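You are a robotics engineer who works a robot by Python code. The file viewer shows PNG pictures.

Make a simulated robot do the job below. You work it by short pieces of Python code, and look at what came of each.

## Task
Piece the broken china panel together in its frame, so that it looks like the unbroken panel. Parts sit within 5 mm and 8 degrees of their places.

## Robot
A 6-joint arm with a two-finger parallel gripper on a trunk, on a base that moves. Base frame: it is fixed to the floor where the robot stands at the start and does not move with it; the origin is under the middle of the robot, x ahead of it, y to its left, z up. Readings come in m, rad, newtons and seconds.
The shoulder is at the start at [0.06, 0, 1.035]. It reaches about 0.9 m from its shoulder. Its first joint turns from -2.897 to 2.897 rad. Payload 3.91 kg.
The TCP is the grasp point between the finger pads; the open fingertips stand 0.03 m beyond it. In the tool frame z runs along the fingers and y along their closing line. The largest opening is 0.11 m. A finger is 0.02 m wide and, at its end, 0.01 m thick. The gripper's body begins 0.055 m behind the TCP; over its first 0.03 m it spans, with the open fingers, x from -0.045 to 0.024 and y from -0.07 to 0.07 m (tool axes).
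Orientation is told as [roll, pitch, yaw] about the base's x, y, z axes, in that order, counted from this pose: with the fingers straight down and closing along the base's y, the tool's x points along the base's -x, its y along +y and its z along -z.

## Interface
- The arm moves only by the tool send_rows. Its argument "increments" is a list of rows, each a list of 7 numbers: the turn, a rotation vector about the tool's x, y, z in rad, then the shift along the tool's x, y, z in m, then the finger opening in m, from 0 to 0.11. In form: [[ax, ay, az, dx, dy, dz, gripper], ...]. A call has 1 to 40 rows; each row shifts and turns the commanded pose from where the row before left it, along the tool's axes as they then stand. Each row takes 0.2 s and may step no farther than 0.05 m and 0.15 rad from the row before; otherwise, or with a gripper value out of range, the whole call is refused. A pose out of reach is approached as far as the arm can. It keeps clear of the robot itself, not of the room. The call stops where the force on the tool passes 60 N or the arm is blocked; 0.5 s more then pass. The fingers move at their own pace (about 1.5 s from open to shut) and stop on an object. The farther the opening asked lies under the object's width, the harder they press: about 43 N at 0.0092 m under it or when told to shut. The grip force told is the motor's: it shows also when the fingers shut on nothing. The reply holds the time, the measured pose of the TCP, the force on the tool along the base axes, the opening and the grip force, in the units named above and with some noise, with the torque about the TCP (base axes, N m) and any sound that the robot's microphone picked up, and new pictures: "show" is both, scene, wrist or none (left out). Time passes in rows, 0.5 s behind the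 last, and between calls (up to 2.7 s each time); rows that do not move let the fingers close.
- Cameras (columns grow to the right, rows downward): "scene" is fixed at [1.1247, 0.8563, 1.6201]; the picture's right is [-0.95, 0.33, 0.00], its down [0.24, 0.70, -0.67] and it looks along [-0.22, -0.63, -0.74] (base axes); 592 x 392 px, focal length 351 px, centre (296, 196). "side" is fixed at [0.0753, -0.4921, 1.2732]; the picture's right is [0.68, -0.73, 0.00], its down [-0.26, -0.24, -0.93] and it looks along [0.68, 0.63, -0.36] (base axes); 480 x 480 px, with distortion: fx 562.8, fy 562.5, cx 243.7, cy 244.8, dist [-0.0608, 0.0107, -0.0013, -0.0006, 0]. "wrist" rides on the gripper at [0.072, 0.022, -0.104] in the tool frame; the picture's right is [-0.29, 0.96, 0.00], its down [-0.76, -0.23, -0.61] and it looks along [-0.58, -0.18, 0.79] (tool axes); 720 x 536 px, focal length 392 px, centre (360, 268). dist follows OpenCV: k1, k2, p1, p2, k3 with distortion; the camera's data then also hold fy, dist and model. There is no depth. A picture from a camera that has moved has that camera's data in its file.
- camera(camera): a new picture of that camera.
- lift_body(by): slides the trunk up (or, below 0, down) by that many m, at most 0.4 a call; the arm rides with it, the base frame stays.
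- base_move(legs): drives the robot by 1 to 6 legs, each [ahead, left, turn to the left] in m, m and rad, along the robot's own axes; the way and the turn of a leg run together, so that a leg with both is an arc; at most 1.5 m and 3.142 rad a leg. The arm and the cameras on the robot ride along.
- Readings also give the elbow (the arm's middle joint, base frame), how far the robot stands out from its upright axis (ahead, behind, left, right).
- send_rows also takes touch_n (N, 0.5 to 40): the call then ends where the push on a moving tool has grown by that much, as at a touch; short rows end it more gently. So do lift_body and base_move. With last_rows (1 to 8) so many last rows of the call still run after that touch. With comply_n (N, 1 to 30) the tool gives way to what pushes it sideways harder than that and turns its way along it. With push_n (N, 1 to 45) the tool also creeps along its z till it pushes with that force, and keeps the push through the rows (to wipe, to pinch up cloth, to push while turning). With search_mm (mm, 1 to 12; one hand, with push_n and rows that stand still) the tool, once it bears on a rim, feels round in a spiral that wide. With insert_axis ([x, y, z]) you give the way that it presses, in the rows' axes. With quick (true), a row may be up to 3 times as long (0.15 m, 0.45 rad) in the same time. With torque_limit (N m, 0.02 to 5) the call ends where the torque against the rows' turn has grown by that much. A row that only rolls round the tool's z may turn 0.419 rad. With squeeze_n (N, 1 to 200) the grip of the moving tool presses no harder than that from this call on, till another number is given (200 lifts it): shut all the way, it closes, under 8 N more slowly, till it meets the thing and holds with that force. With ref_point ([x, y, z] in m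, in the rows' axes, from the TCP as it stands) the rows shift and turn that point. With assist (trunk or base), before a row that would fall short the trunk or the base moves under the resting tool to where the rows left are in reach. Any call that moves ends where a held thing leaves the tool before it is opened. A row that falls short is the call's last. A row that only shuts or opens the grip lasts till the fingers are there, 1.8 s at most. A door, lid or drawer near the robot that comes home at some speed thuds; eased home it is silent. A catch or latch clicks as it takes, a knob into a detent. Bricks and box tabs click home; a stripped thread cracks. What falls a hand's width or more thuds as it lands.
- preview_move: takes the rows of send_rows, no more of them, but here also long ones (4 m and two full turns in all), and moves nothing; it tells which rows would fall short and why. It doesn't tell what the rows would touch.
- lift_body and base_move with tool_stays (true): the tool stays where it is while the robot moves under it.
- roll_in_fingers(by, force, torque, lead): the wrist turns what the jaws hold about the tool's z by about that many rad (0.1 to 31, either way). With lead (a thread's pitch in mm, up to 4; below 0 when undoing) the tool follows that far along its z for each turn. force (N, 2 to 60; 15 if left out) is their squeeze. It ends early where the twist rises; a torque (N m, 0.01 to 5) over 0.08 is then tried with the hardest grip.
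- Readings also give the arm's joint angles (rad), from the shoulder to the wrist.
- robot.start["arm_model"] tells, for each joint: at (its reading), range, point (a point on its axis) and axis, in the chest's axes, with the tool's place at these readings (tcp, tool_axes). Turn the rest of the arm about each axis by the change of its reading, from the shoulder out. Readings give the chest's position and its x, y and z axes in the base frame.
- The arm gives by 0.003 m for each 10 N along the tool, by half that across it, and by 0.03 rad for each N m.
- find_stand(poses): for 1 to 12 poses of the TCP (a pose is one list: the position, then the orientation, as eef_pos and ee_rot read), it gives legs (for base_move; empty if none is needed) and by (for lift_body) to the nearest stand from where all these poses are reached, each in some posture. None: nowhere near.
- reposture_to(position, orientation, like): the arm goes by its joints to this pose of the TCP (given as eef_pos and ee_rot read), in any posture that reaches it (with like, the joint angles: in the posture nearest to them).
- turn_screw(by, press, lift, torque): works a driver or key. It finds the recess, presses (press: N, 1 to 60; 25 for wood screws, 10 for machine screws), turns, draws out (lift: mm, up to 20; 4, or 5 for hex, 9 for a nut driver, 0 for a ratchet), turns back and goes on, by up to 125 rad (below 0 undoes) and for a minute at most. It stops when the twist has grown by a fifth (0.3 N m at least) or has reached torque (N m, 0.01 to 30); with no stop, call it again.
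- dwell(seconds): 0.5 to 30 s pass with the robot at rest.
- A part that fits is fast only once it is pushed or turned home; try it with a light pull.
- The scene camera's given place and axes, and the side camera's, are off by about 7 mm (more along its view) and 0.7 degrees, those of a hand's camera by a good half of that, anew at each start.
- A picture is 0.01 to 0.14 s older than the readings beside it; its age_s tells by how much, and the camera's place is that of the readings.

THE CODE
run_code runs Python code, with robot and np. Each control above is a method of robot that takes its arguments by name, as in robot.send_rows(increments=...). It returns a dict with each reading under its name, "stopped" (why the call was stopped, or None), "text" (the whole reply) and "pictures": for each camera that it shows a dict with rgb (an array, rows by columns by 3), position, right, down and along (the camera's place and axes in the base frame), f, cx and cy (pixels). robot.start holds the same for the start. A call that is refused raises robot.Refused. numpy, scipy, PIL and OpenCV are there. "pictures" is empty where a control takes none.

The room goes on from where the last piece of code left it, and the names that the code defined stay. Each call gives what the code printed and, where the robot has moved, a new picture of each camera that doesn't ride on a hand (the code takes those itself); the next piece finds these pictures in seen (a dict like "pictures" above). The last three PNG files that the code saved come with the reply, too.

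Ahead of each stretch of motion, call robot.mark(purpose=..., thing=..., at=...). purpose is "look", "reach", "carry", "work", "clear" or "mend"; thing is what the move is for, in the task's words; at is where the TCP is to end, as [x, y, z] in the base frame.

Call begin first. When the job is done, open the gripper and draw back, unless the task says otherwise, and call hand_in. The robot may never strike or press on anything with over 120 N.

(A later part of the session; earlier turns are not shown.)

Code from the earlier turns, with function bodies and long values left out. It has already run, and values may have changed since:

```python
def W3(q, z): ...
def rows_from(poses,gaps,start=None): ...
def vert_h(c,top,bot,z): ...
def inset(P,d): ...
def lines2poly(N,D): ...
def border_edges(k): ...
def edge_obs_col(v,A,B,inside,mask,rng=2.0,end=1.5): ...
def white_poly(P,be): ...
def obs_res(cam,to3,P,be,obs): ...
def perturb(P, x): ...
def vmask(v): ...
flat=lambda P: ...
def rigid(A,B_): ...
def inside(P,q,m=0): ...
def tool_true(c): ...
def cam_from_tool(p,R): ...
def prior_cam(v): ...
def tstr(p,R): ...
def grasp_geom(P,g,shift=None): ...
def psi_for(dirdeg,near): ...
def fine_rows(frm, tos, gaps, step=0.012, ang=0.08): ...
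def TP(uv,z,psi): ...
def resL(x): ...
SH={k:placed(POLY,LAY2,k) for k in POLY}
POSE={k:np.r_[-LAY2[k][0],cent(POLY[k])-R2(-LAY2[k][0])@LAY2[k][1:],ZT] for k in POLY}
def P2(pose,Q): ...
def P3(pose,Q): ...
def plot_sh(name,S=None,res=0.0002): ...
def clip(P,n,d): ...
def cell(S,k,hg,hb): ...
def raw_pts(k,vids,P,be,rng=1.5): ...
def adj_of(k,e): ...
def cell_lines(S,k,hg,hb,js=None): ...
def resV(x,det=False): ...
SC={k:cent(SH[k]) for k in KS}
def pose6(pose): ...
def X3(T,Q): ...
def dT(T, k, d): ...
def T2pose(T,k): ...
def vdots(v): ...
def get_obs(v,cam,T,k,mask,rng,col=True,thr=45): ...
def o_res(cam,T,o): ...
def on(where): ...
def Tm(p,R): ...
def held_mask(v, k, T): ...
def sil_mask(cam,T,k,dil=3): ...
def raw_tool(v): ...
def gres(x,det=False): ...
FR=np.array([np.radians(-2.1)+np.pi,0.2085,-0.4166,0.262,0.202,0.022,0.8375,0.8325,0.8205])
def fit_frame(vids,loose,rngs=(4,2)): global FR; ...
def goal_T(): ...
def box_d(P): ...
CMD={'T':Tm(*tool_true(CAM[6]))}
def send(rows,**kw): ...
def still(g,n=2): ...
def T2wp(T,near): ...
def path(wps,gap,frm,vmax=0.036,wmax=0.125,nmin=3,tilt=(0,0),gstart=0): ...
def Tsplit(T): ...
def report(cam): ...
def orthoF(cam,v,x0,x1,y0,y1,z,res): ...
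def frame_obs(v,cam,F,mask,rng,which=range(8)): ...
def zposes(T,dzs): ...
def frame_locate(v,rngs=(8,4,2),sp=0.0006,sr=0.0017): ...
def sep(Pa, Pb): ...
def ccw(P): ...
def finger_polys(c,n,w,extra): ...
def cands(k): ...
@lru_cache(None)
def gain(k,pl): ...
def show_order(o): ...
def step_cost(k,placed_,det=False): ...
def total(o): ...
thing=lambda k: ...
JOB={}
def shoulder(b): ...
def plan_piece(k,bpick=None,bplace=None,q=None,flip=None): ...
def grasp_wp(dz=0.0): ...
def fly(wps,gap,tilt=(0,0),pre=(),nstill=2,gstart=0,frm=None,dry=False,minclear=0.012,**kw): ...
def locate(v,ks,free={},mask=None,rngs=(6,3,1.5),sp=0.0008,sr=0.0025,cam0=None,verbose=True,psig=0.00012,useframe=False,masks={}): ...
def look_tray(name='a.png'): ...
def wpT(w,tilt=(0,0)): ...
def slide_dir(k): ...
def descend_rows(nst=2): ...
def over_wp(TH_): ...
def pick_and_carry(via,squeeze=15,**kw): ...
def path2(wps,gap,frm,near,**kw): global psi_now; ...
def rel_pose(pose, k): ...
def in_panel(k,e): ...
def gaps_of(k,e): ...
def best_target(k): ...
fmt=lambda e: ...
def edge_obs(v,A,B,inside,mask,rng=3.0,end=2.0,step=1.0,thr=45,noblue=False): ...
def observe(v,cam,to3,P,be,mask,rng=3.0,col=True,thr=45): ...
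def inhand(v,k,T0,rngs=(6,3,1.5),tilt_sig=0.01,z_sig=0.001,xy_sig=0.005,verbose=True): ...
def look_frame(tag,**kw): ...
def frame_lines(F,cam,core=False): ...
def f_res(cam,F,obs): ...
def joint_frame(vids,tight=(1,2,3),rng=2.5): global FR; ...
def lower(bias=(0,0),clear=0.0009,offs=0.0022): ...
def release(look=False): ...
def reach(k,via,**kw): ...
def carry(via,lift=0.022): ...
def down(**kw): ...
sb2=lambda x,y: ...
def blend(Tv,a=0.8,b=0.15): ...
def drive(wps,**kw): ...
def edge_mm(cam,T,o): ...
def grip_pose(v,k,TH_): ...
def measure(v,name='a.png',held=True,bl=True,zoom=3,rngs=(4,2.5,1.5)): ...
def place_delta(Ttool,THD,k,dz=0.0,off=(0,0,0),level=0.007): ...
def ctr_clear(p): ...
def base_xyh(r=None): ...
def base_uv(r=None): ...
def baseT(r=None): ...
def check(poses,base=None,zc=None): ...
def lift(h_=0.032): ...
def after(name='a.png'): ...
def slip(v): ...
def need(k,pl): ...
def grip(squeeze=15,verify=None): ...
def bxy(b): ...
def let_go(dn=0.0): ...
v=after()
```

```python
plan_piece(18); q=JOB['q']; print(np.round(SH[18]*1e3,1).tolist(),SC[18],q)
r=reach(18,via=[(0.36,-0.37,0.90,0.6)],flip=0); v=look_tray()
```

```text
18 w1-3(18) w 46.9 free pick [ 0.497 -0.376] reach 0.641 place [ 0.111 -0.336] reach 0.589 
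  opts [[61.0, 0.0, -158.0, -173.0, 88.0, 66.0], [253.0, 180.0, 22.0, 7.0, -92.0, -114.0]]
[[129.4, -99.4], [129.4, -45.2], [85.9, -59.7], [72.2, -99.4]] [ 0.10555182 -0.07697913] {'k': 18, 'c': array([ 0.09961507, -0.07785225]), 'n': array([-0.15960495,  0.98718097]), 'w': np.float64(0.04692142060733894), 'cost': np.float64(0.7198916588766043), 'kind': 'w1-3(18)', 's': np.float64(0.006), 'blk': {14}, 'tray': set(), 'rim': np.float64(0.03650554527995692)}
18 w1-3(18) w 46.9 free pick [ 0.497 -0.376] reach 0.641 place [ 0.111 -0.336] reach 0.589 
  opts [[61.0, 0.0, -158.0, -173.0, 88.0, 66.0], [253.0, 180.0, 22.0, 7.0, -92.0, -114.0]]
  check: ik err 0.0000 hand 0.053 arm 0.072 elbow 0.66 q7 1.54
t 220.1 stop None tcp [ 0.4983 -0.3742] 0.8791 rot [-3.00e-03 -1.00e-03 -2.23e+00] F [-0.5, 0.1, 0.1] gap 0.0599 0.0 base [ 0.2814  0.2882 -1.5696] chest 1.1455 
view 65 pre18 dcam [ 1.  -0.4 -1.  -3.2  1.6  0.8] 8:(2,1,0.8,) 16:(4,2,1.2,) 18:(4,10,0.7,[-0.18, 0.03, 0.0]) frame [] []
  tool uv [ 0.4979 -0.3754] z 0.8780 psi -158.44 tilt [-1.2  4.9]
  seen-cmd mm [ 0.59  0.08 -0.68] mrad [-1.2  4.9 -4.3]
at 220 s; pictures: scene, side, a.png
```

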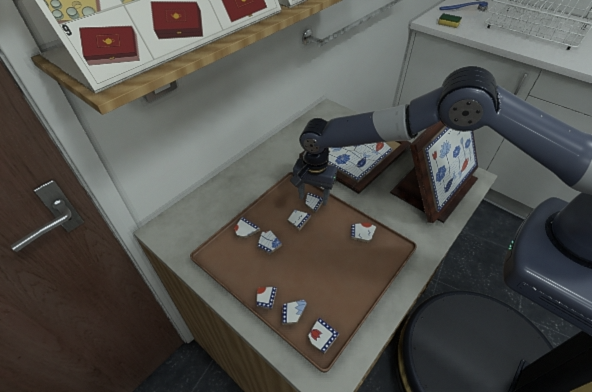

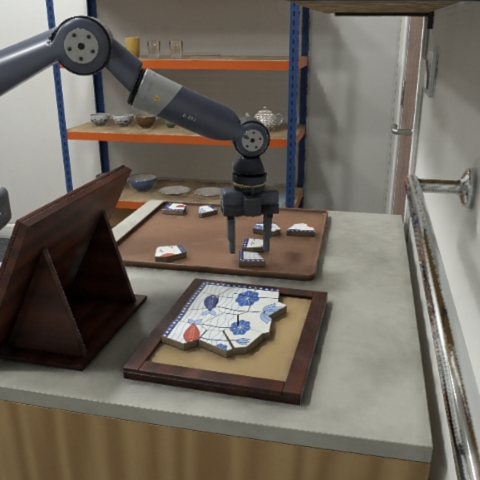

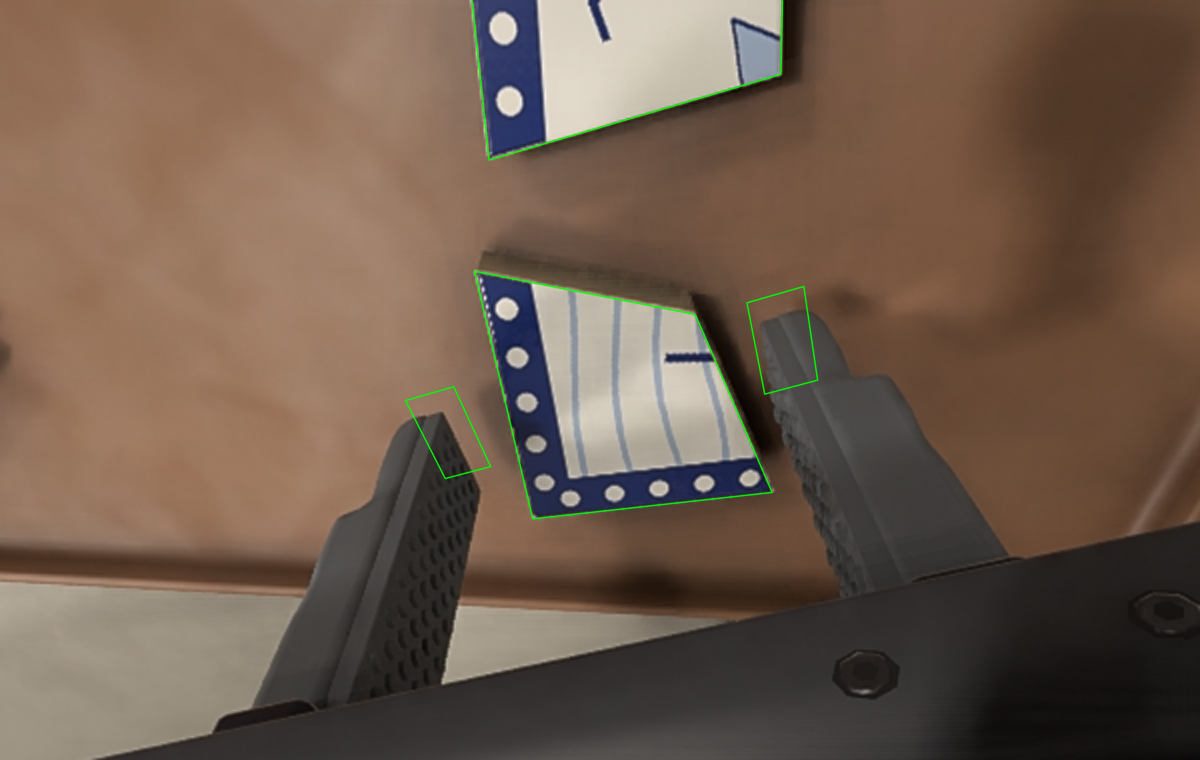

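```python
JOB['depth']=0.0045
grip()
```

```text
t 223.0 stop None tcp [ 0.4968 -0.3755] 0.8639 rot [-0.004  0.    -2.223] F [-0.3, -0.6, 0.5] gap 0.0464 12.6 base [ 0.2814  0.2882 -1.5696] chest 1.1455 
view 66 grip18 dcam [ 0.6  0.7 -0.6 -2.1  0.8 -0.1] 16:(4,2,1.0,) 18:(4,8,0.8,[0.68, 0.59, -0.03]) frame [] []
  tool uv [ 0.497  -0.3754] z 0.8634 psi -158.10 tilt [-1.   3.4]
  in hand: centre [-5.6  -0.24 26.06] normal [-2.8 -2.1] moved on closing [0.02 0.33] -0.21 edges [(0, '', [0.06, 0.01]), (1, '', [-0.04, -0.02]), (2, '', [0.39, 0.15]), (3, '', [-0.07, -0.11])]
  seen-cmd mm [-0.21  0.02  0.55] mrad [-1.   3.4  1.4]
  depth 3.94
at 223 s; pictures: scene, side, b.png
```

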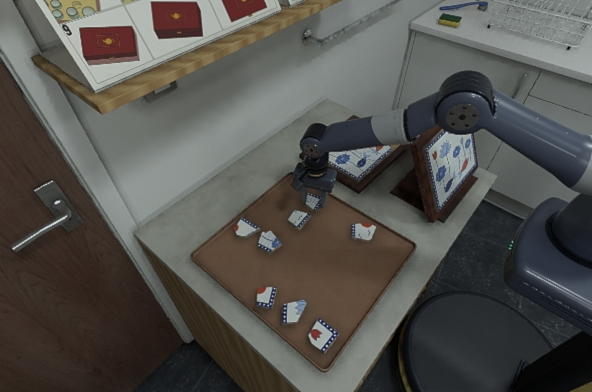

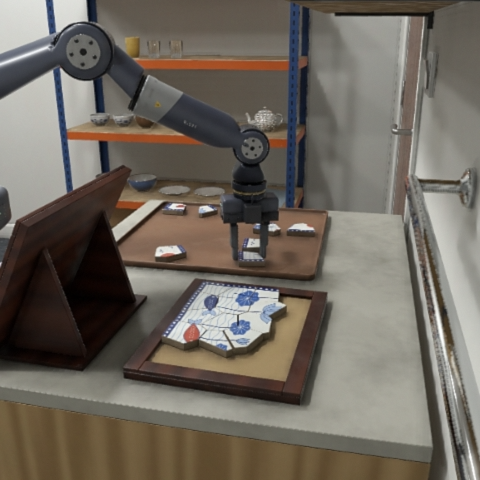

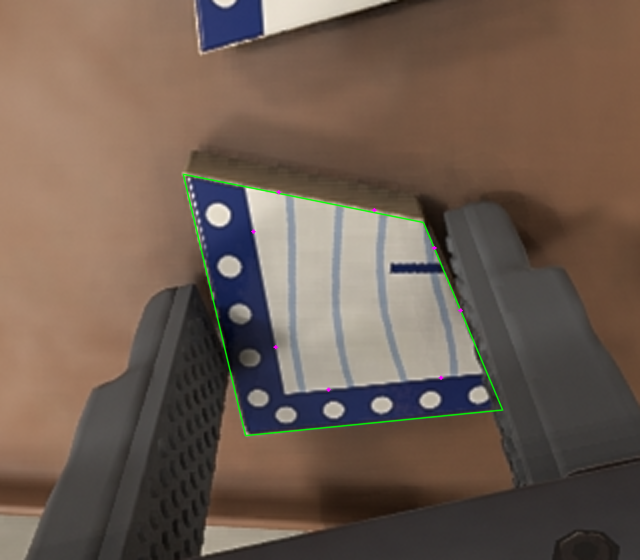

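```python
r=carry([(0.43,-0.372,0.899,0.2),(0.25,-0.352,0.90,0.7)]); v=look_frame('over'); slip(v)
```

```text
check: ik err 0.0000 hand 0.041 arm 0.059 elbow 0.66 q7 1.53
t 226.9 stop None tcp [ 0.1068 -0.3354] 0.8869 rot [-1.000e-03  1.000e-03 -2.477e+00] F [-0.3, 0.1, -1.3] gap 0.0464 12.4 base [ 0.2811  0.2886 -1.5696] chest 1.1453 
  in-hand shift 0.06 px edges 4 res 0.4 
view 67 over18 dcam [-0.5 -1.  -0.3 -2.3 -0.8  0.2] 2:(3,0,1.0,) 4:(5,2,1.0,) 10:(5,0,1.3,[-0.08, -0.04, -0.17]) frame [(1, 166)] [0.8 0.2]
  tool uv [ 0.1058 -0.336 ] z 0.8865 psi -172.67 tilt [-0.7 -1.3]
  seen-cmd mm [-2.58 -0.46 -0.33] mrad [-0.6 -3.1 -3.8]
  piece dx 4.81 dy -0.25 mm -0.22 deg height 16.15 tilt [-4.8  0.6] tip over tops 12.21 gaps {-1: -3.08, 4: 6.05, -4: 1.18}
  slip px 0.03 (match 0.99)
at 227 s; pictures: scene, side, a.png
```

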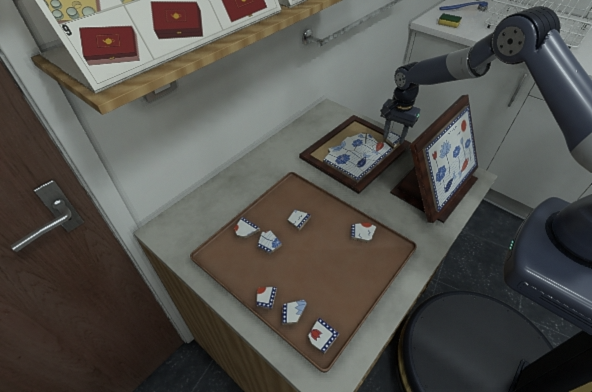

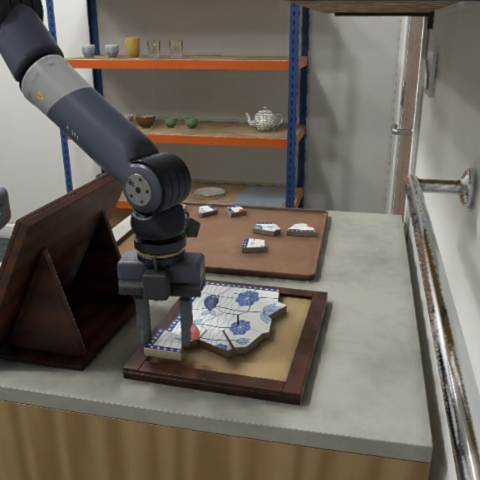

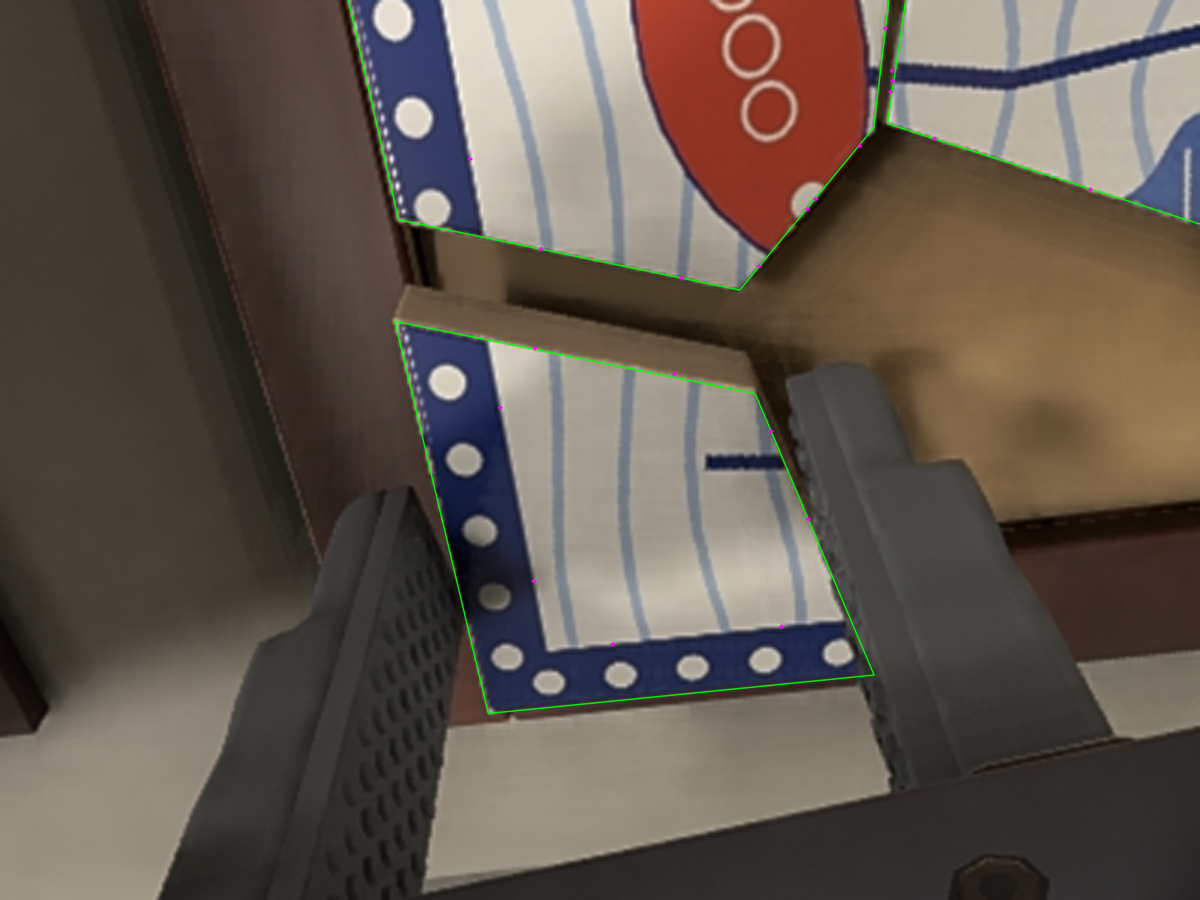

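```python
r=down(bias=(0.0005,0),offs=0.0018)
```

```text
target dx 0.43 dy 0.02 mm -0.17 deg depth 3.94 slide [ 1.7 -0.6] False
t 229.7 stop stopped in row 11: the force on the tool changed by as much as was asked; the commanded pose now lies on the row's line, as far along as the tool got tcp [ 0.1123 -0.3365] 0.8713 rot [-1.000e-03  1.000e-03 -2.477e+00] F [-0.5, 0.1, -0.6] gap 0.0464 12.8 base [ 0.2811  0.2887 -1.5696] chest 1.1453 
  in-hand shift 0.07 px edges 4 res 0.4 
view 68 down18 dcam [-0.3 -0.1 -0.2 -2.3  0.1  1. ] 2:(3,0,0.6,) 4:(4,3,0.6,) 10:(4,0,1.0,) frame [(1, 124)] [0.6 0.5]
  tool uv [ 0.1116 -0.3363] z 0.8705 psi -172.60 tilt [-0.5 -1.1]
  seen-cmd mm [ 1.15 -0.04  2.03] mrad [-0.4 -2.4 -2.8]
  piece dx -1.00 dy -0.15 mm -0.15 deg height 0.18 tilt [-4.6  0.4] tip over tops -3.75 gaps {-1: 2.76, 4: 0.66, -4: 1.32}
at 230 s; pictures: scene, side, a.png
```

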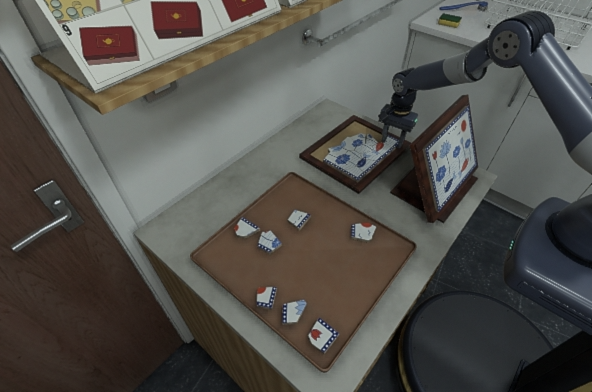

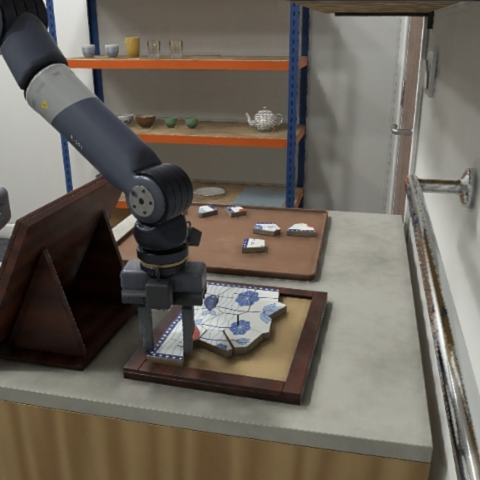

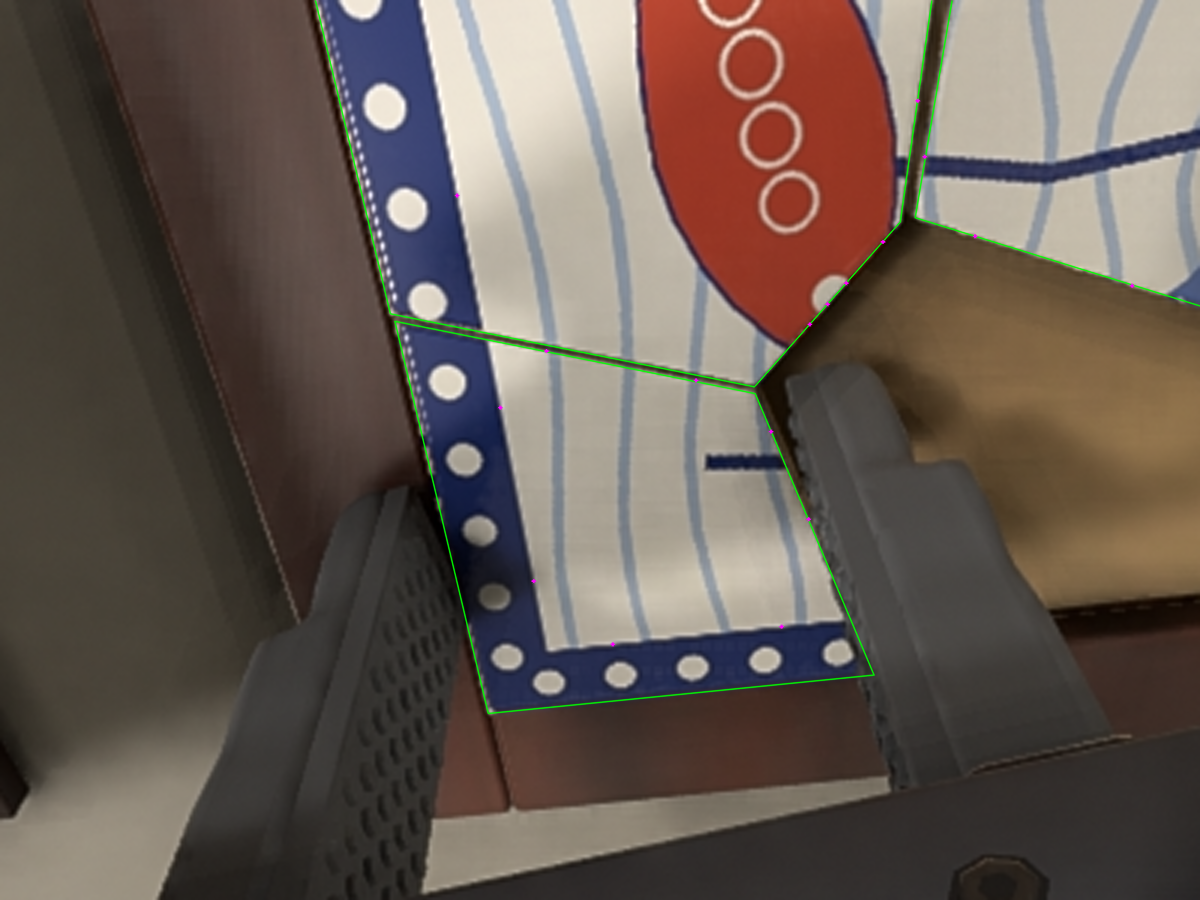

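```python
r=let_go(); v=after()
for u in (0.36,0.37,0.38):
    b=np.array([u,0.288,-np.pi/2]); plan_piece(14,bpick=b)
    for ps in (28,-152): check([Tsplit(wpT((*P2(POSE[14],JOB['q']['c']),z,ps))) for z in (0.863,0.89)],base=bxy(b))
    for ps in (16,-164): check([Tsplit(wpT((*P2(FR,JOB['q']['c']),z,ps))) for z in (0.875,0.89)],base=bxy(b))
print(JOB['q'], np.round(SH[14]*1e3,1).tolist())
```

```text
t 230.9 stop None tcp [ 0.112  -0.3364] 0.8898 rot [-3.000e-03  1.000e-03 -2.477e+00] F [0.5, -0.5, -1.4] gap 0.0514 0.0 base [ 0.2811  0.2887 -1.5696] chest 1.1453 
view 69 after18 dcam [-0.6  0.2 -0.  -3.3 -1.  -0.1] 2:(3,0,1.1,) 4:(5,3,0.9,) 10:(4,0,0.9,) 18:(4,9,0.7,[-0.0, -0.27, 0.03]) frame [(1, 252)] [0.4 0.1]
  tool uv [ 0.1112 -0.3364] z 0.8894 psi -172.61 tilt [-1.2 -1.2]
  seen-cmd mm [-0.22 -0.04 -0.08] mrad [-1.  -2.1 -2.6]
   {18: 'dx -0.86 dy 0.09 mm -0.09 deg', 4: 'dx -0.56 dy -0.33 mm 0.14 deg'} gaps {-1: 2.66, 4: 0.77, -4: 1.58}
14 e3-v1 w 60.9 DROP pick [ 0.682 -0.375] reach 0.684 place [ 0.109 -0.392] reach 0.669 
  opts [[306.0, 0.0, -152.0, 16.0, 90.0, -128.0], [324.0, 180.0, 28.0, -164.0, -90.0, 52.0]]
  check: ik err 0.0796 hand 0.290 arm 0.153 elbow 0.50 q7 1.76
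  check: ik err 0.0000 hand 0.294 arm 0.125 elbow 0.23 q7 1.57
  check: ik err 0.1797 hand 0.100 arm -0.042 elbow 1.28 q7 3.00
  check: ik err 0.0000 hand 0.100 arm 0.036 elbow 0.42 q7 0.91
14 e3-v1 w 60.9 DROP pick [ 0.682 -0.375] reach 0.679 place [ 0.109 -0.392] reach 0.673 
  opts [[306.0, 0.0, -152.0, 16.0, 89.0, -129.0], [324.0, 180.0, 28.0, -164.0, -91.0, 51.0]]
  check: ik err 0.0790 hand 0.290 arm 0.159 elbow 0.53 q7 1.75
  check: ik err 0.0000 hand 0.294 arm 0.133 elbow 0.29 q7 1.56
  check: ik err 0.1803 hand 0.100 arm -0.042 elbow 1.26 q7 3.00
  check: ik err 0.0000 hand 0.100 arm 0.032 elbow 0.38 q7 0.89
14 e3-v1 w 60.9 DROP pick [ 0.682 -0.375] reach 0.674 place [ 0.109 -0.392] reach 0.677 
  opts [[306.0, 0.0, -152.0, 16.0, 88.0, -130.0], [324.0, 180.0, 28.0, -164.0, -92.0, 50.0]]
  check: ik err 0.0783 hand 0.290 arm 0.165 elbow 0.57 q7 1.75
  check: ik err 0.0000 hand 0.294 arm 0.140 elbow 0.35 q7 1.55
  check: ik err 0.1809 hand 0.100 arm -0.042 elbow 1.24 q7 3.00
  check: ik err 0.0000 hand 0.100 arm 0.028 elbow 0.33 q7 0.88
{'k': 14, 'c': array([ 0.09973037, -0.021655  ]), 'n': array([ 0.31511794, -0.94905252]), 'w': np.float64(0.060885387264050295), 'cost': np.float64(0.06473699338228929), 'kind': 'e3-v1', 's': np.float64(0.0), 'blk': {18, 17, 2, 10}, 'tray': set(), 'rim': np.float64(0.08671868498434476)} [[129.4, -4.8], [88.9, 6.9], [69.1, -42.2], [85.6, -58.4], [129.4, -43.9]]
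at 231 s; pictures: scene, side, a.png
```

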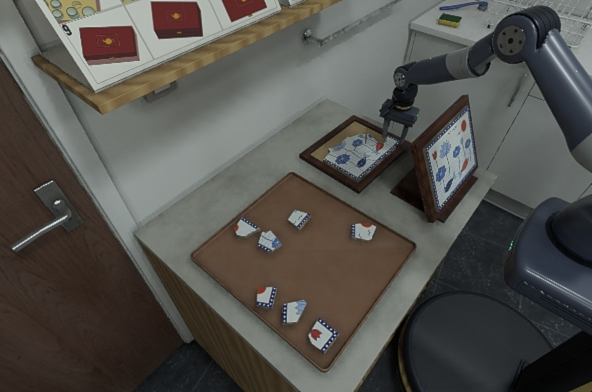

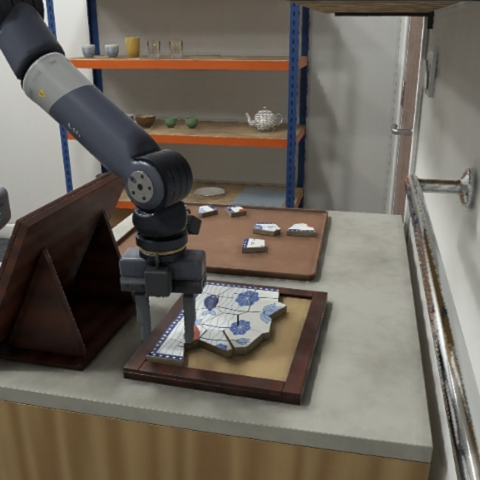

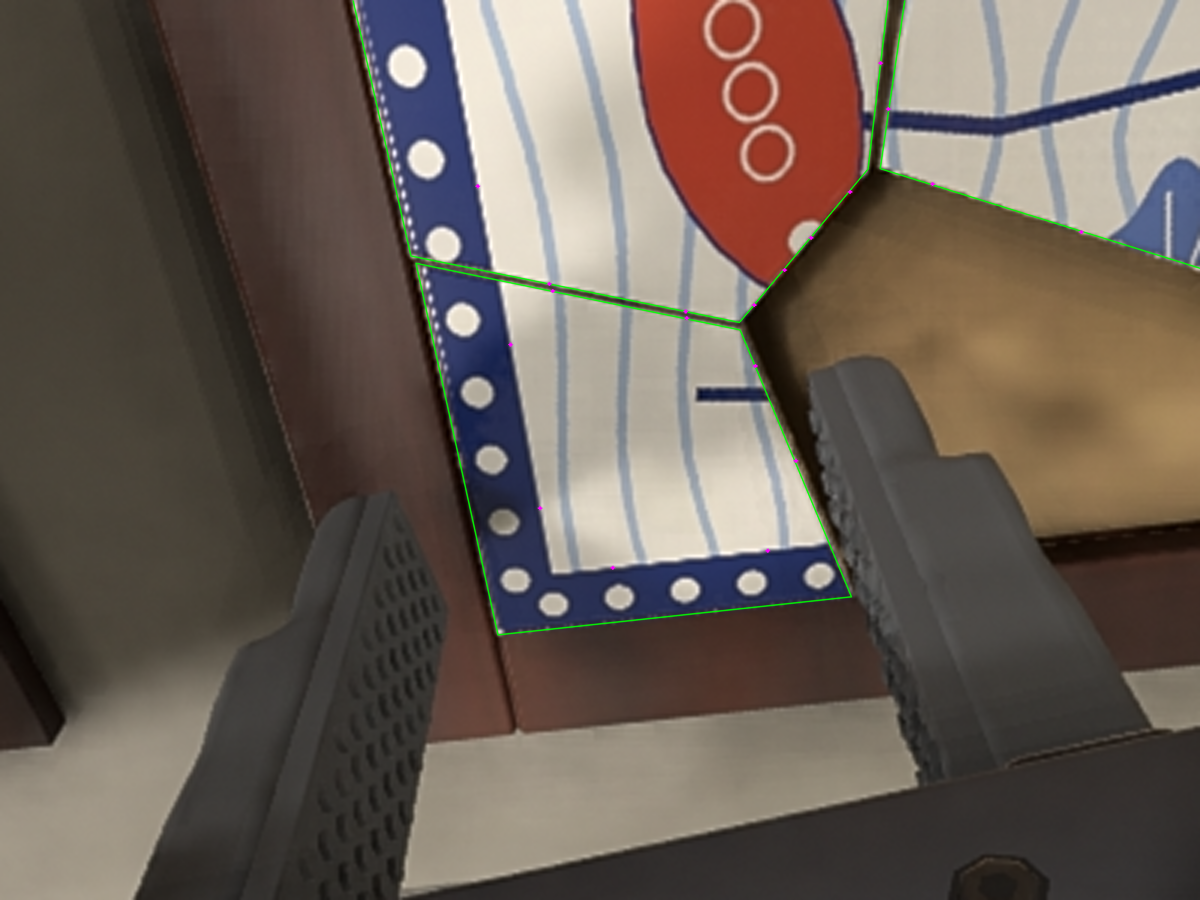

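```python
b=np.array([0.372,0.288,-np.pi/2]); plan_piece(14,bpick=b,flip=0); w=grasp_wp()
robot.mark(purpose='reach',thing=thing(14),at=list(W3(w[:2],w[2])))
r=drive([(0.372,0.288,-90)])
r=reach(14,via=[(0.42,-0.36,0.90,0.5)],flip=0); v=look_tray()
```

```text
14 e3-v1 w 60.9 DROP pick [ 0.682 -0.375] reach 0.678 place [ 0.109 -0.392] reach 0.674 
  opts [[306.0, 0.0, -152.0, 16.0, 89.0, -129.0], [324.0, 180.0, 28.0, -164.0, -91.0, 51.0]]
legs [[0.001, 0.091, -0.001]] clear to top edge 0.011 umin 0.281
  easel clearance hand 0.042 arm 0.061
t 232.3 stop None tcp [ 0.202  -0.3359] 0.8903 rot [-3.000e-03  1.000e-03 -2.477e+00] F [-0.5, 0.6, -1.1] gap 0.0514 0.1 base [ 0.3708  0.2886 -1.5705] chest 1.1458 
  read-cmd [1.3 1.2 0.8]
14 e3-v1 w 60.9 DROP pick [ 0.682 -0.375] reach 0.679 place [ 0.109 -0.392] reach 0.674 
  opts [[306.0, 0.0, -152.0, 16.0, 89.0, -129.0], [324.0, 180.0, 28.0, -164.0, -91.0, 51.0]]
  check: ik err 0.0000 hand 0.044 arm 0.064 elbow 0.33 q7 1.55
t 236.2 stop None tcp [ 0.6829 -0.3763] 0.8793 rot [-6.00e-03  2.00e-03 -2.11e+00] F [0.4, 0.7, -0.1] gap 0.0736 0.1 base [ 0.3729  0.2876 -1.5705] chest 1.1447 
view 70 pre14 dcam [ 0.4  0.7  0.  -2.3 -1.2  0.3] 8:(2,0,0.3,) 14:(6,4,0.3,[0.07, -0.1, -0.29]) 16:(1,0,0.5,[-0.15, -0.07, 0.07]) 17:(4,0,1.7,[0.08, 0.02, 0.17]) frame [] []
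  tool uv [ 0.6839 -0.3756] z 0.8795 psi -151.60 tilt [1.3 2.9]
  seen-cmd mm [ 1.62 -0.62  0.16] mrad [ 1.3  2.9 -0.8]
at 236 s; pictures: scene, side, a.png
```

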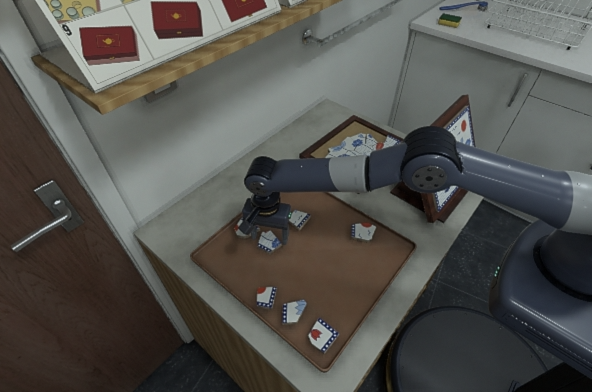

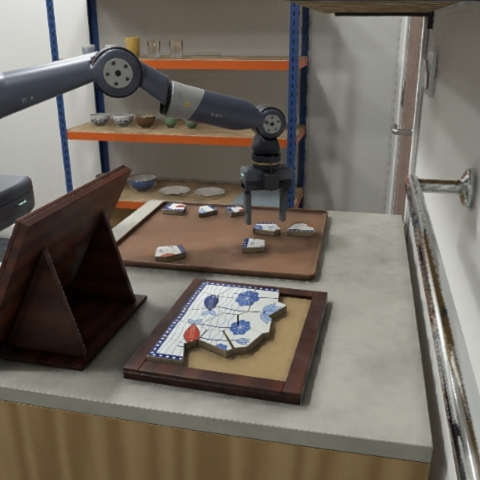

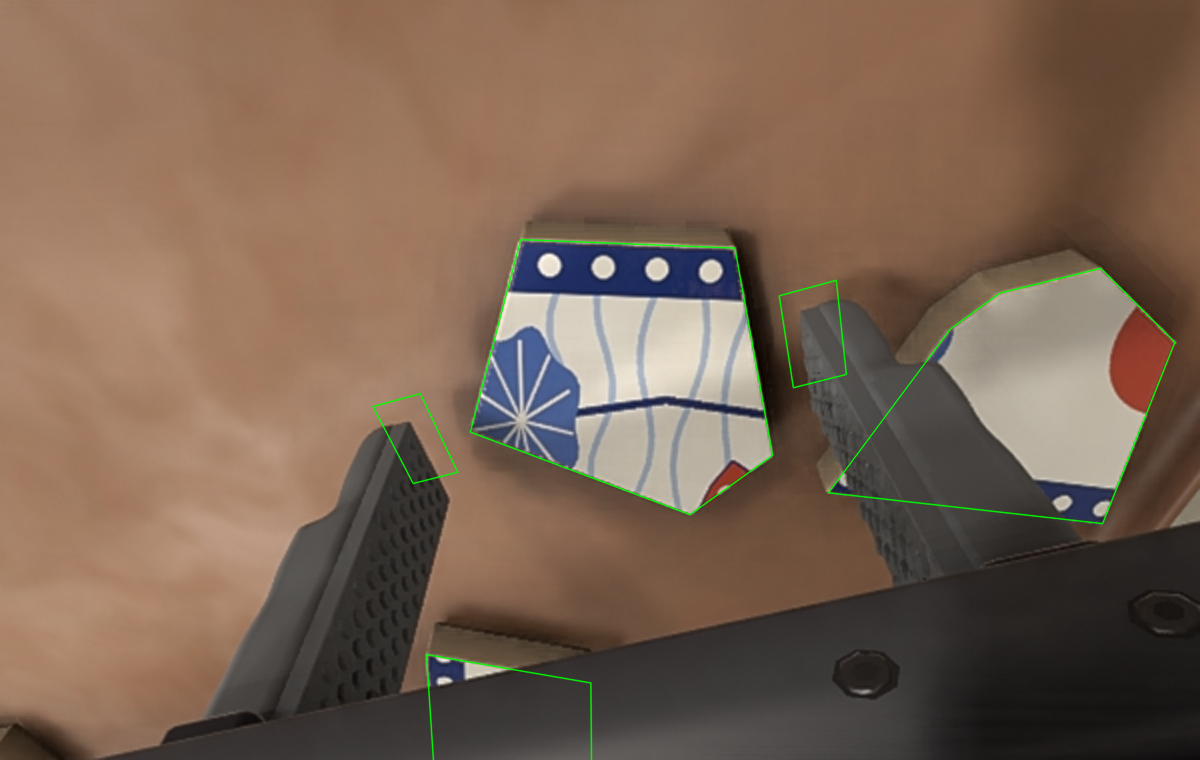

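```python
grip()
```

```text
t 238.1 stop None tcp [ 0.6806 -0.3745] 0.8641 rot [ 2.00e-03  3.00e-03 -2.12e+00] F [0.5, 1.2, -0.3] gap 0.0736 0.0 base [ 0.3728  0.2876 -1.5705] chest 1.1447 
  height error 0.60 mm
t 239.9 stop None tcp [ 0.6801 -0.3747] 0.8638 rot [ 2.00e-03  1.00e-03 -2.12e+00] F [0.1, -0.1, -0.4] gap 0.0602 12.8 base [ 0.3728  0.2876 -1.5705] chest 1.1447 
view 72 grip14 dcam [ 1.6  1.  -1.  -2.1 -1.5  1.3] 14:(6,4,0.5,[2.13, 1.09, 0.01]) 17:(6,0,0.7,) frame [] []
  tool uv [ 0.6823 -0.3754] z 0.8632 psi -152.07 tilt [-1.2 -3.8]
  in hand: centre [ 0.54  4.93 25.83] normal [0.9 3.9] moved on closing [0.38 0.05] -0.05 edges [(0, '', [0.07, 0.06]), (1, '', [-0.4, -0.3]), (2, '', [0.04, 0.16]), (2, 'c', [-0.05, 0.07]), (3, '', [-0.0, -0.21]), (4, '', [0.01, -0.0])]
  seen-cmd mm [-0.05 -0.36 -0.19] mrad [-1.2 -3.8  0.9]
  depth 4.17
at 240 s; pictures: scene, side, b.png
```

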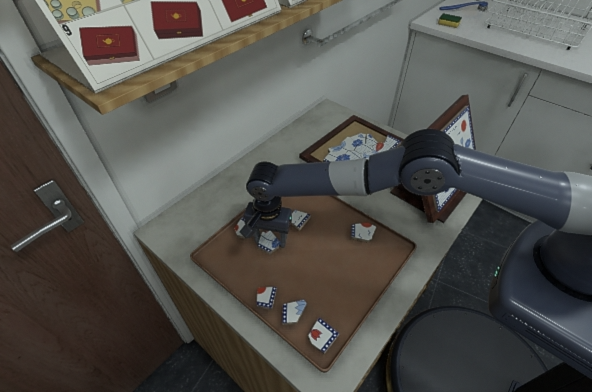

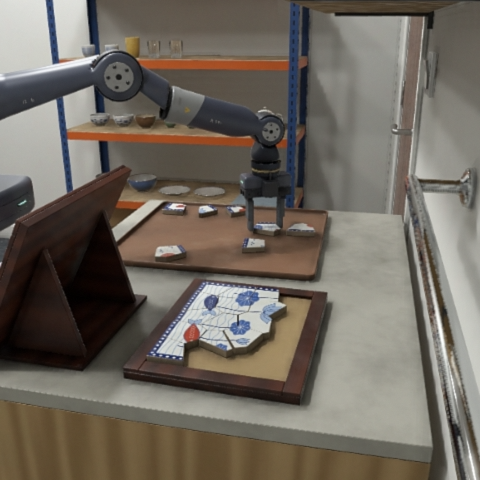

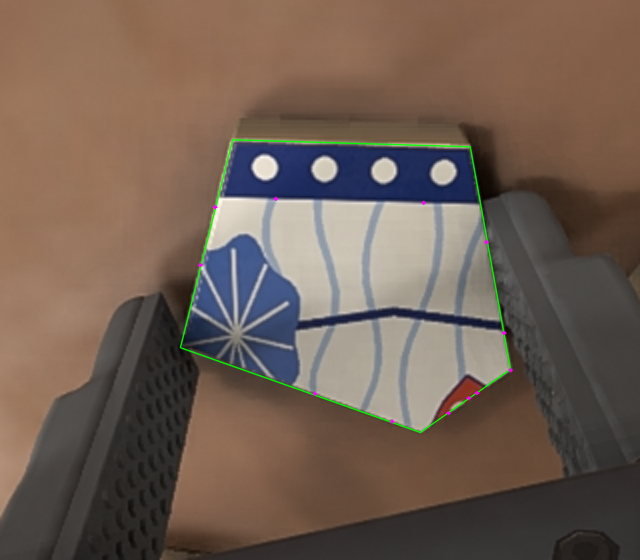

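```python
r=carry([(0.60,-0.378,0.898,0.25),(0.38,-0.395,0.902,0.75)]); v=look_frame('over'); slip(v)
```

```text
check: ik err 0.0000 hand 0.100 arm 0.040 elbow 0.35 q7 2.26
t 247.0 stop None tcp [ 0.1079 -0.3926] 0.8861 rot [ 0.002 -0.002  0.823] F [0.1, -0.1, -1.0] gap 0.0602 13.0 base [ 0.3719  0.2884 -1.5705] chest 1.1455 
  in-hand shift 0.36 px edges 7 res 1.1 
view 73 over14 dcam [-0.7 -1.   0.7 -1.4 -0.8 -0.7] 2:(2,0,0.1,) 4:(1,0,0.7,) 10:(3,0,0.4,) 18:(2,1,1.0,[0.36, -0.01, -0.01]) 20:(2,0,0.9,[0.04, 0.21, -0.12]) frame [(1, 443), (3, 235), (7, 26)] [-0.7 -3.1  1.1  0.8  0.8  0.7]
  tool uv [ 0.1061 -0.3927] z 0.8857 psi 16.39 tilt [ 1.4 -0.1]
  seen-cmd mm [-1.52  1.12 -0.93] mrad [ 0.5 -1.8 -2.7]
  piece dx 3.24 dy 0.75 mm -0.16 deg height 15.55 tilt [-3.5  0.5] tip over tops 11.38 gaps {10: 3.31, 4: 4.66, 18: 0.63, -1: -1.46}
  slip px 0.10 (match 0.98)
at 247 s; pictures: scene, side, a.png
```

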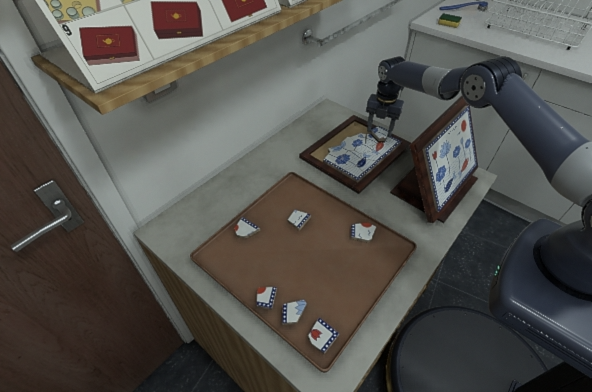

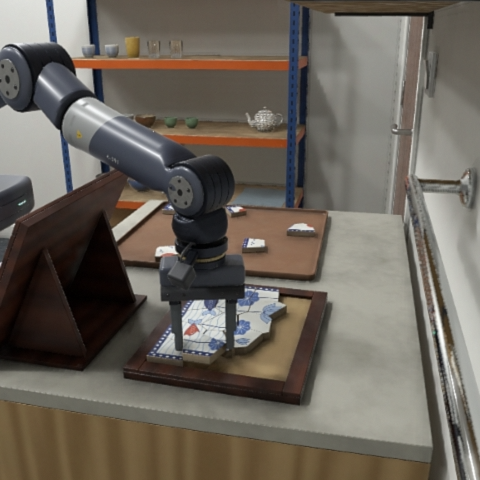

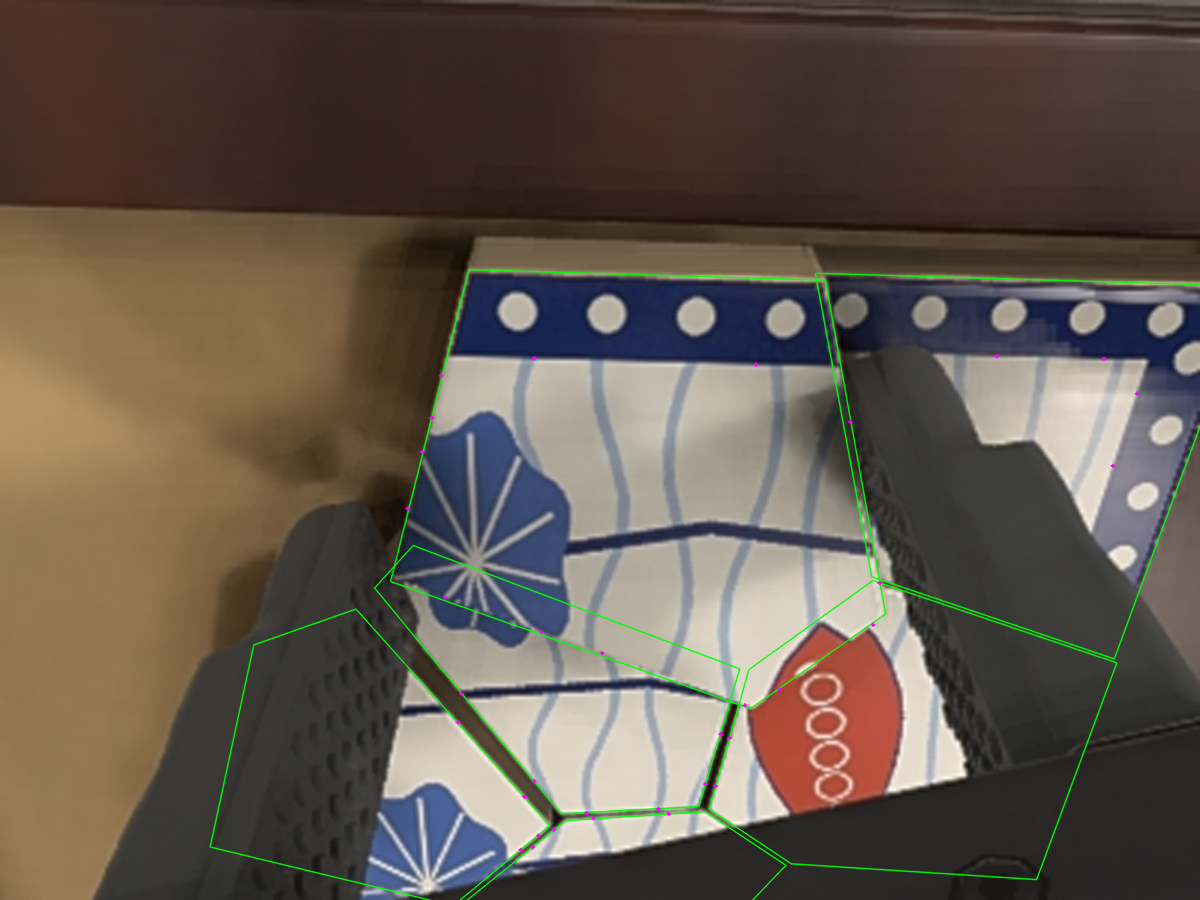

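```python
r=down(bias=(0.0005,0.0001),offs=0.003,clear=0.0013)
```

```text
target dx 0.71 dy 0.25 mm -0.47 deg depth 4.17 slide [2.1 2.1] False
t 249.3 stop None tcp [ 0.1093 -0.3931] 0.8766 rot [ 0.004 -0.002  0.816] F [0.7, 0.4, -1.6] gap 0.0602 12.9 base [ 0.3719  0.2884 -1.5705] chest 1.1455 
  in-hand shift 0.61 px edges 7 res 0.8 
view 74 down14 dcam [-1.2 -0.6 -0.7 -1.2 -0.  -0.3] 2:(1,0,0.1,) 4:(1,0,0.7,) 10:(2,0,0.6,) 18:(2,2,0.9,[0.3, 0.04, -0.03]) frame [(1, 464), (3, 196), (7, 30)] [-0.7 -2.3  0.6  0.8  1.   0.9]
  tool uv [ 0.1083 -0.3934] z 0.8758 psi 15.92 tilt [2.9 0.1]
  seen-cmd mm [-0.55 -0.9   0.07] mrad [ 1.9 -1.3 -5. ]
  piece dx 1.03 dy 1.26 mm -0.62 deg height 5.72 tilt [-3.3 -0.9] tip over tops 1.54 gaps {10: 1.28, 4: 3.38, 18: 1.65, -1: 0.58}
at 249 s; pictures: scene, side, a.png
```

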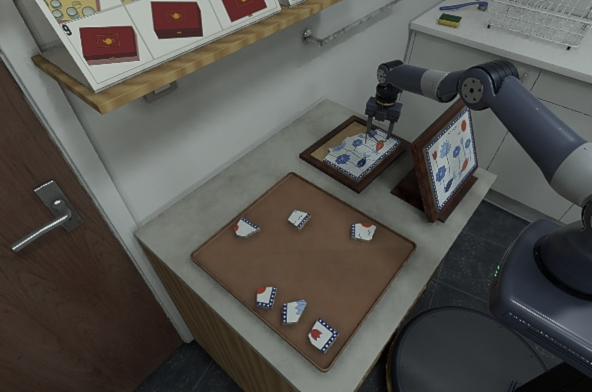

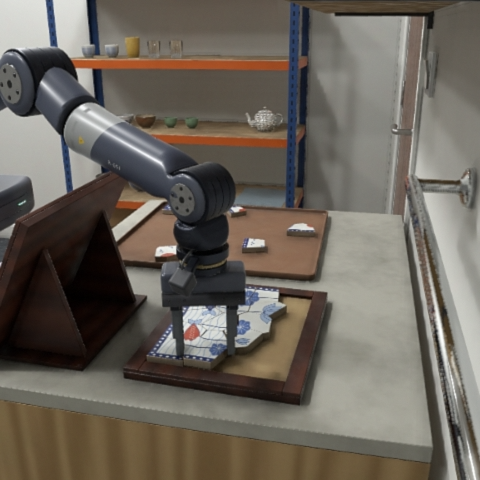

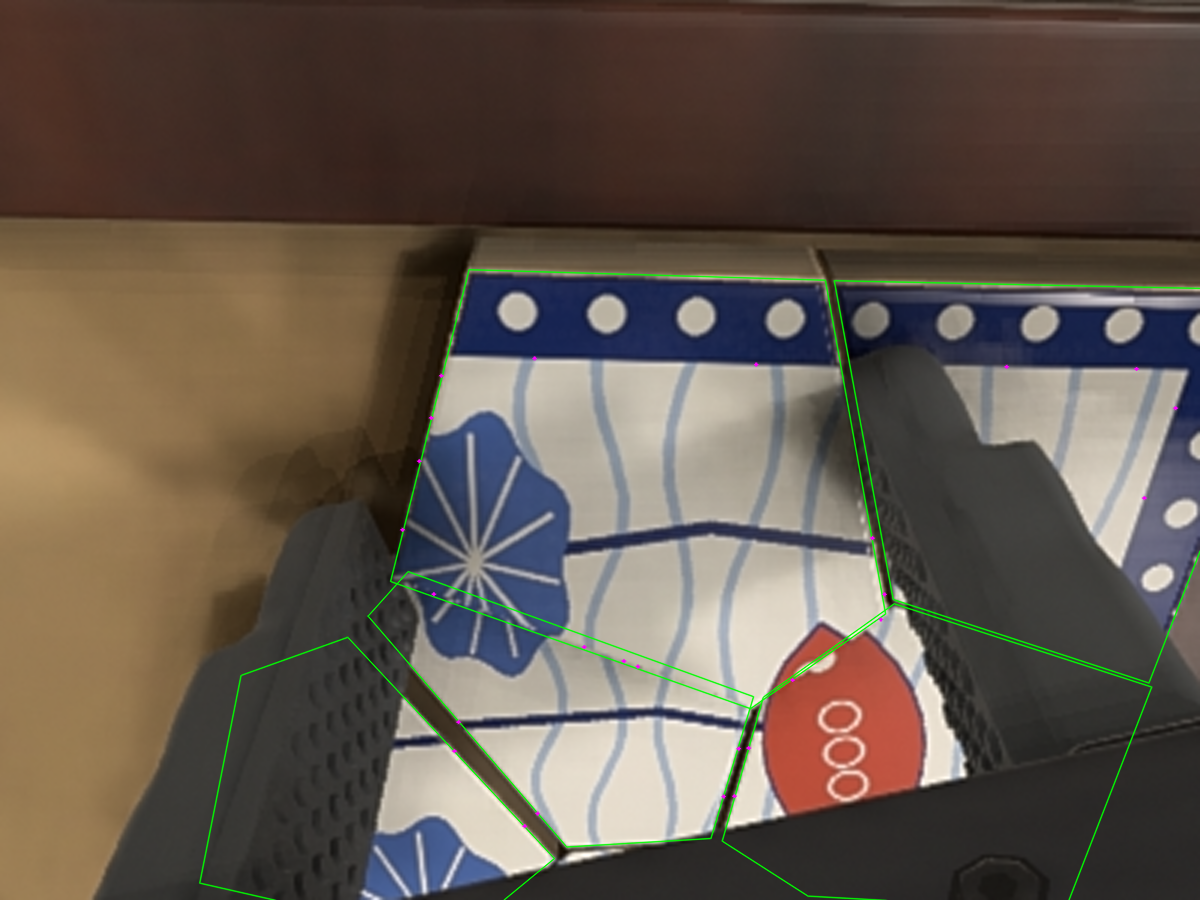

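```python
def nudge(e,dz=0.0,n=2,nst=2,**kw):
    k=JOB['k']; Tv=JOB['Tv']; e0=rel_pose(JOB['pose'],k); h0=JOB['pose'][3]-FR[7]-0.012; e=np.array(e,float)
    poses=[Tsplit(place_delta(Tv,JOB['TH'],k,dz=h0+dz*f,off=tuple(e0+(e-e0)*f),level=0.0)) for f in np.arange(1,n+1)/n]
    rows=rows_from(poses,[0.0]*n,Tsplit(Tv))+still(0.0,nst); print(np.round(np.array(rows)[:n,:6]*1e3,2).tolist())
    assert np.abs(np.array(rows)[:,3:6]).max()<0.003 and np.abs(np.array(rows)[:,:3]).max()<0.03
    return rows
rows=nudge((0.0,0.0002,np.radians(-0.45)))
```

```text
[[-1.77, 2.95, -1.5, -0.74, 0.3, 0.01], [0.0, 0.01, -1.51, -0.66, 0.34, 0.0]]
at 249 s; pictures: none, as the robot has not moved
```

```python
def nudge(e,dz=0.0,n=2,nst=2,**kw):
    k=JOB['k']; Tv=JOB['Tv']; e0=rel_pose(JOB['pose'],k); h0=JOB['pose'][3]-FR[7]-0.012; e=np.array(e,float)
    poses=[Tsplit(place_delta(Tv,JOB['TH'],k,dz=h0+dz*f,off=tuple(e0+(e-e0)*f),level=0.016)) for f in np.arange(1,n+1)/n]
    rows=rows_from(poses,[0.0]*n,Tsplit(Tv))+still(0.0,nst); print(np.round(np.array(rows)[:n,:6]*1e3,2).tolist())
    assert np.abs(np.array(rows)[:,3:6]).max()<0.003 and np.abs(np.array(rows)[:,:3]).max()<0.03
    r=send(rows,touch_n=3); v=look_frame('down'); CMD['T'][2,3]=JOB['Tv'][2,3]; return r
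r=nudge((0.0001,0.0003,np.radians(-0.5)))
```

```text
[[-0.0, 0.0, -1.07, -0.58, 0.32, 0.0], [-0.0, 0.0, -1.07, -0.6, 0.31, 0.0]]
t 250.3 stop None tcp [ 0.1113 -0.3928] 0.8765 rot [ 0.004 -0.002  0.816] F [0.0, 0.1, -0.7] gap 0.0602 12.5 base [ 0.3719  0.2884 -1.5705] chest 1.1455 
  in-hand shift 0.47 px edges 7 res 0.9 
view 75 down14 dcam [-0.5 -1.4  0.5  2.1  0.1 -0. ] 2:(1,0,0.1,) 4:(1,0,0.6,) 10:(2,0,0.7,) 18:(2,4,0.5,[0.21, 0.08, -0.0]) frame [(1, 386), (3, 196), (7, 26)] [-2.9 -3.1  0.9  1.2 -0.4 -0.3]
  tool uv [ 0.1096 -0.3931] z 0.8762 psi 15.99 tilt [5.2 0.7]
  seen-cmd mm [ 0.23 -0.82  0.36] mrad [ 3.8 -0.6 -5.2]
  piece dx -0.25 dy 0.86 mm -0.55 deg height 6.09 tilt [-2.8 -3.2] tip over tops 1.90 gaps {10: 0.21, 4: 2.22, 18: 1.59, -1: 1.89}
at 250 s; pictures: scene, side, a.png
```

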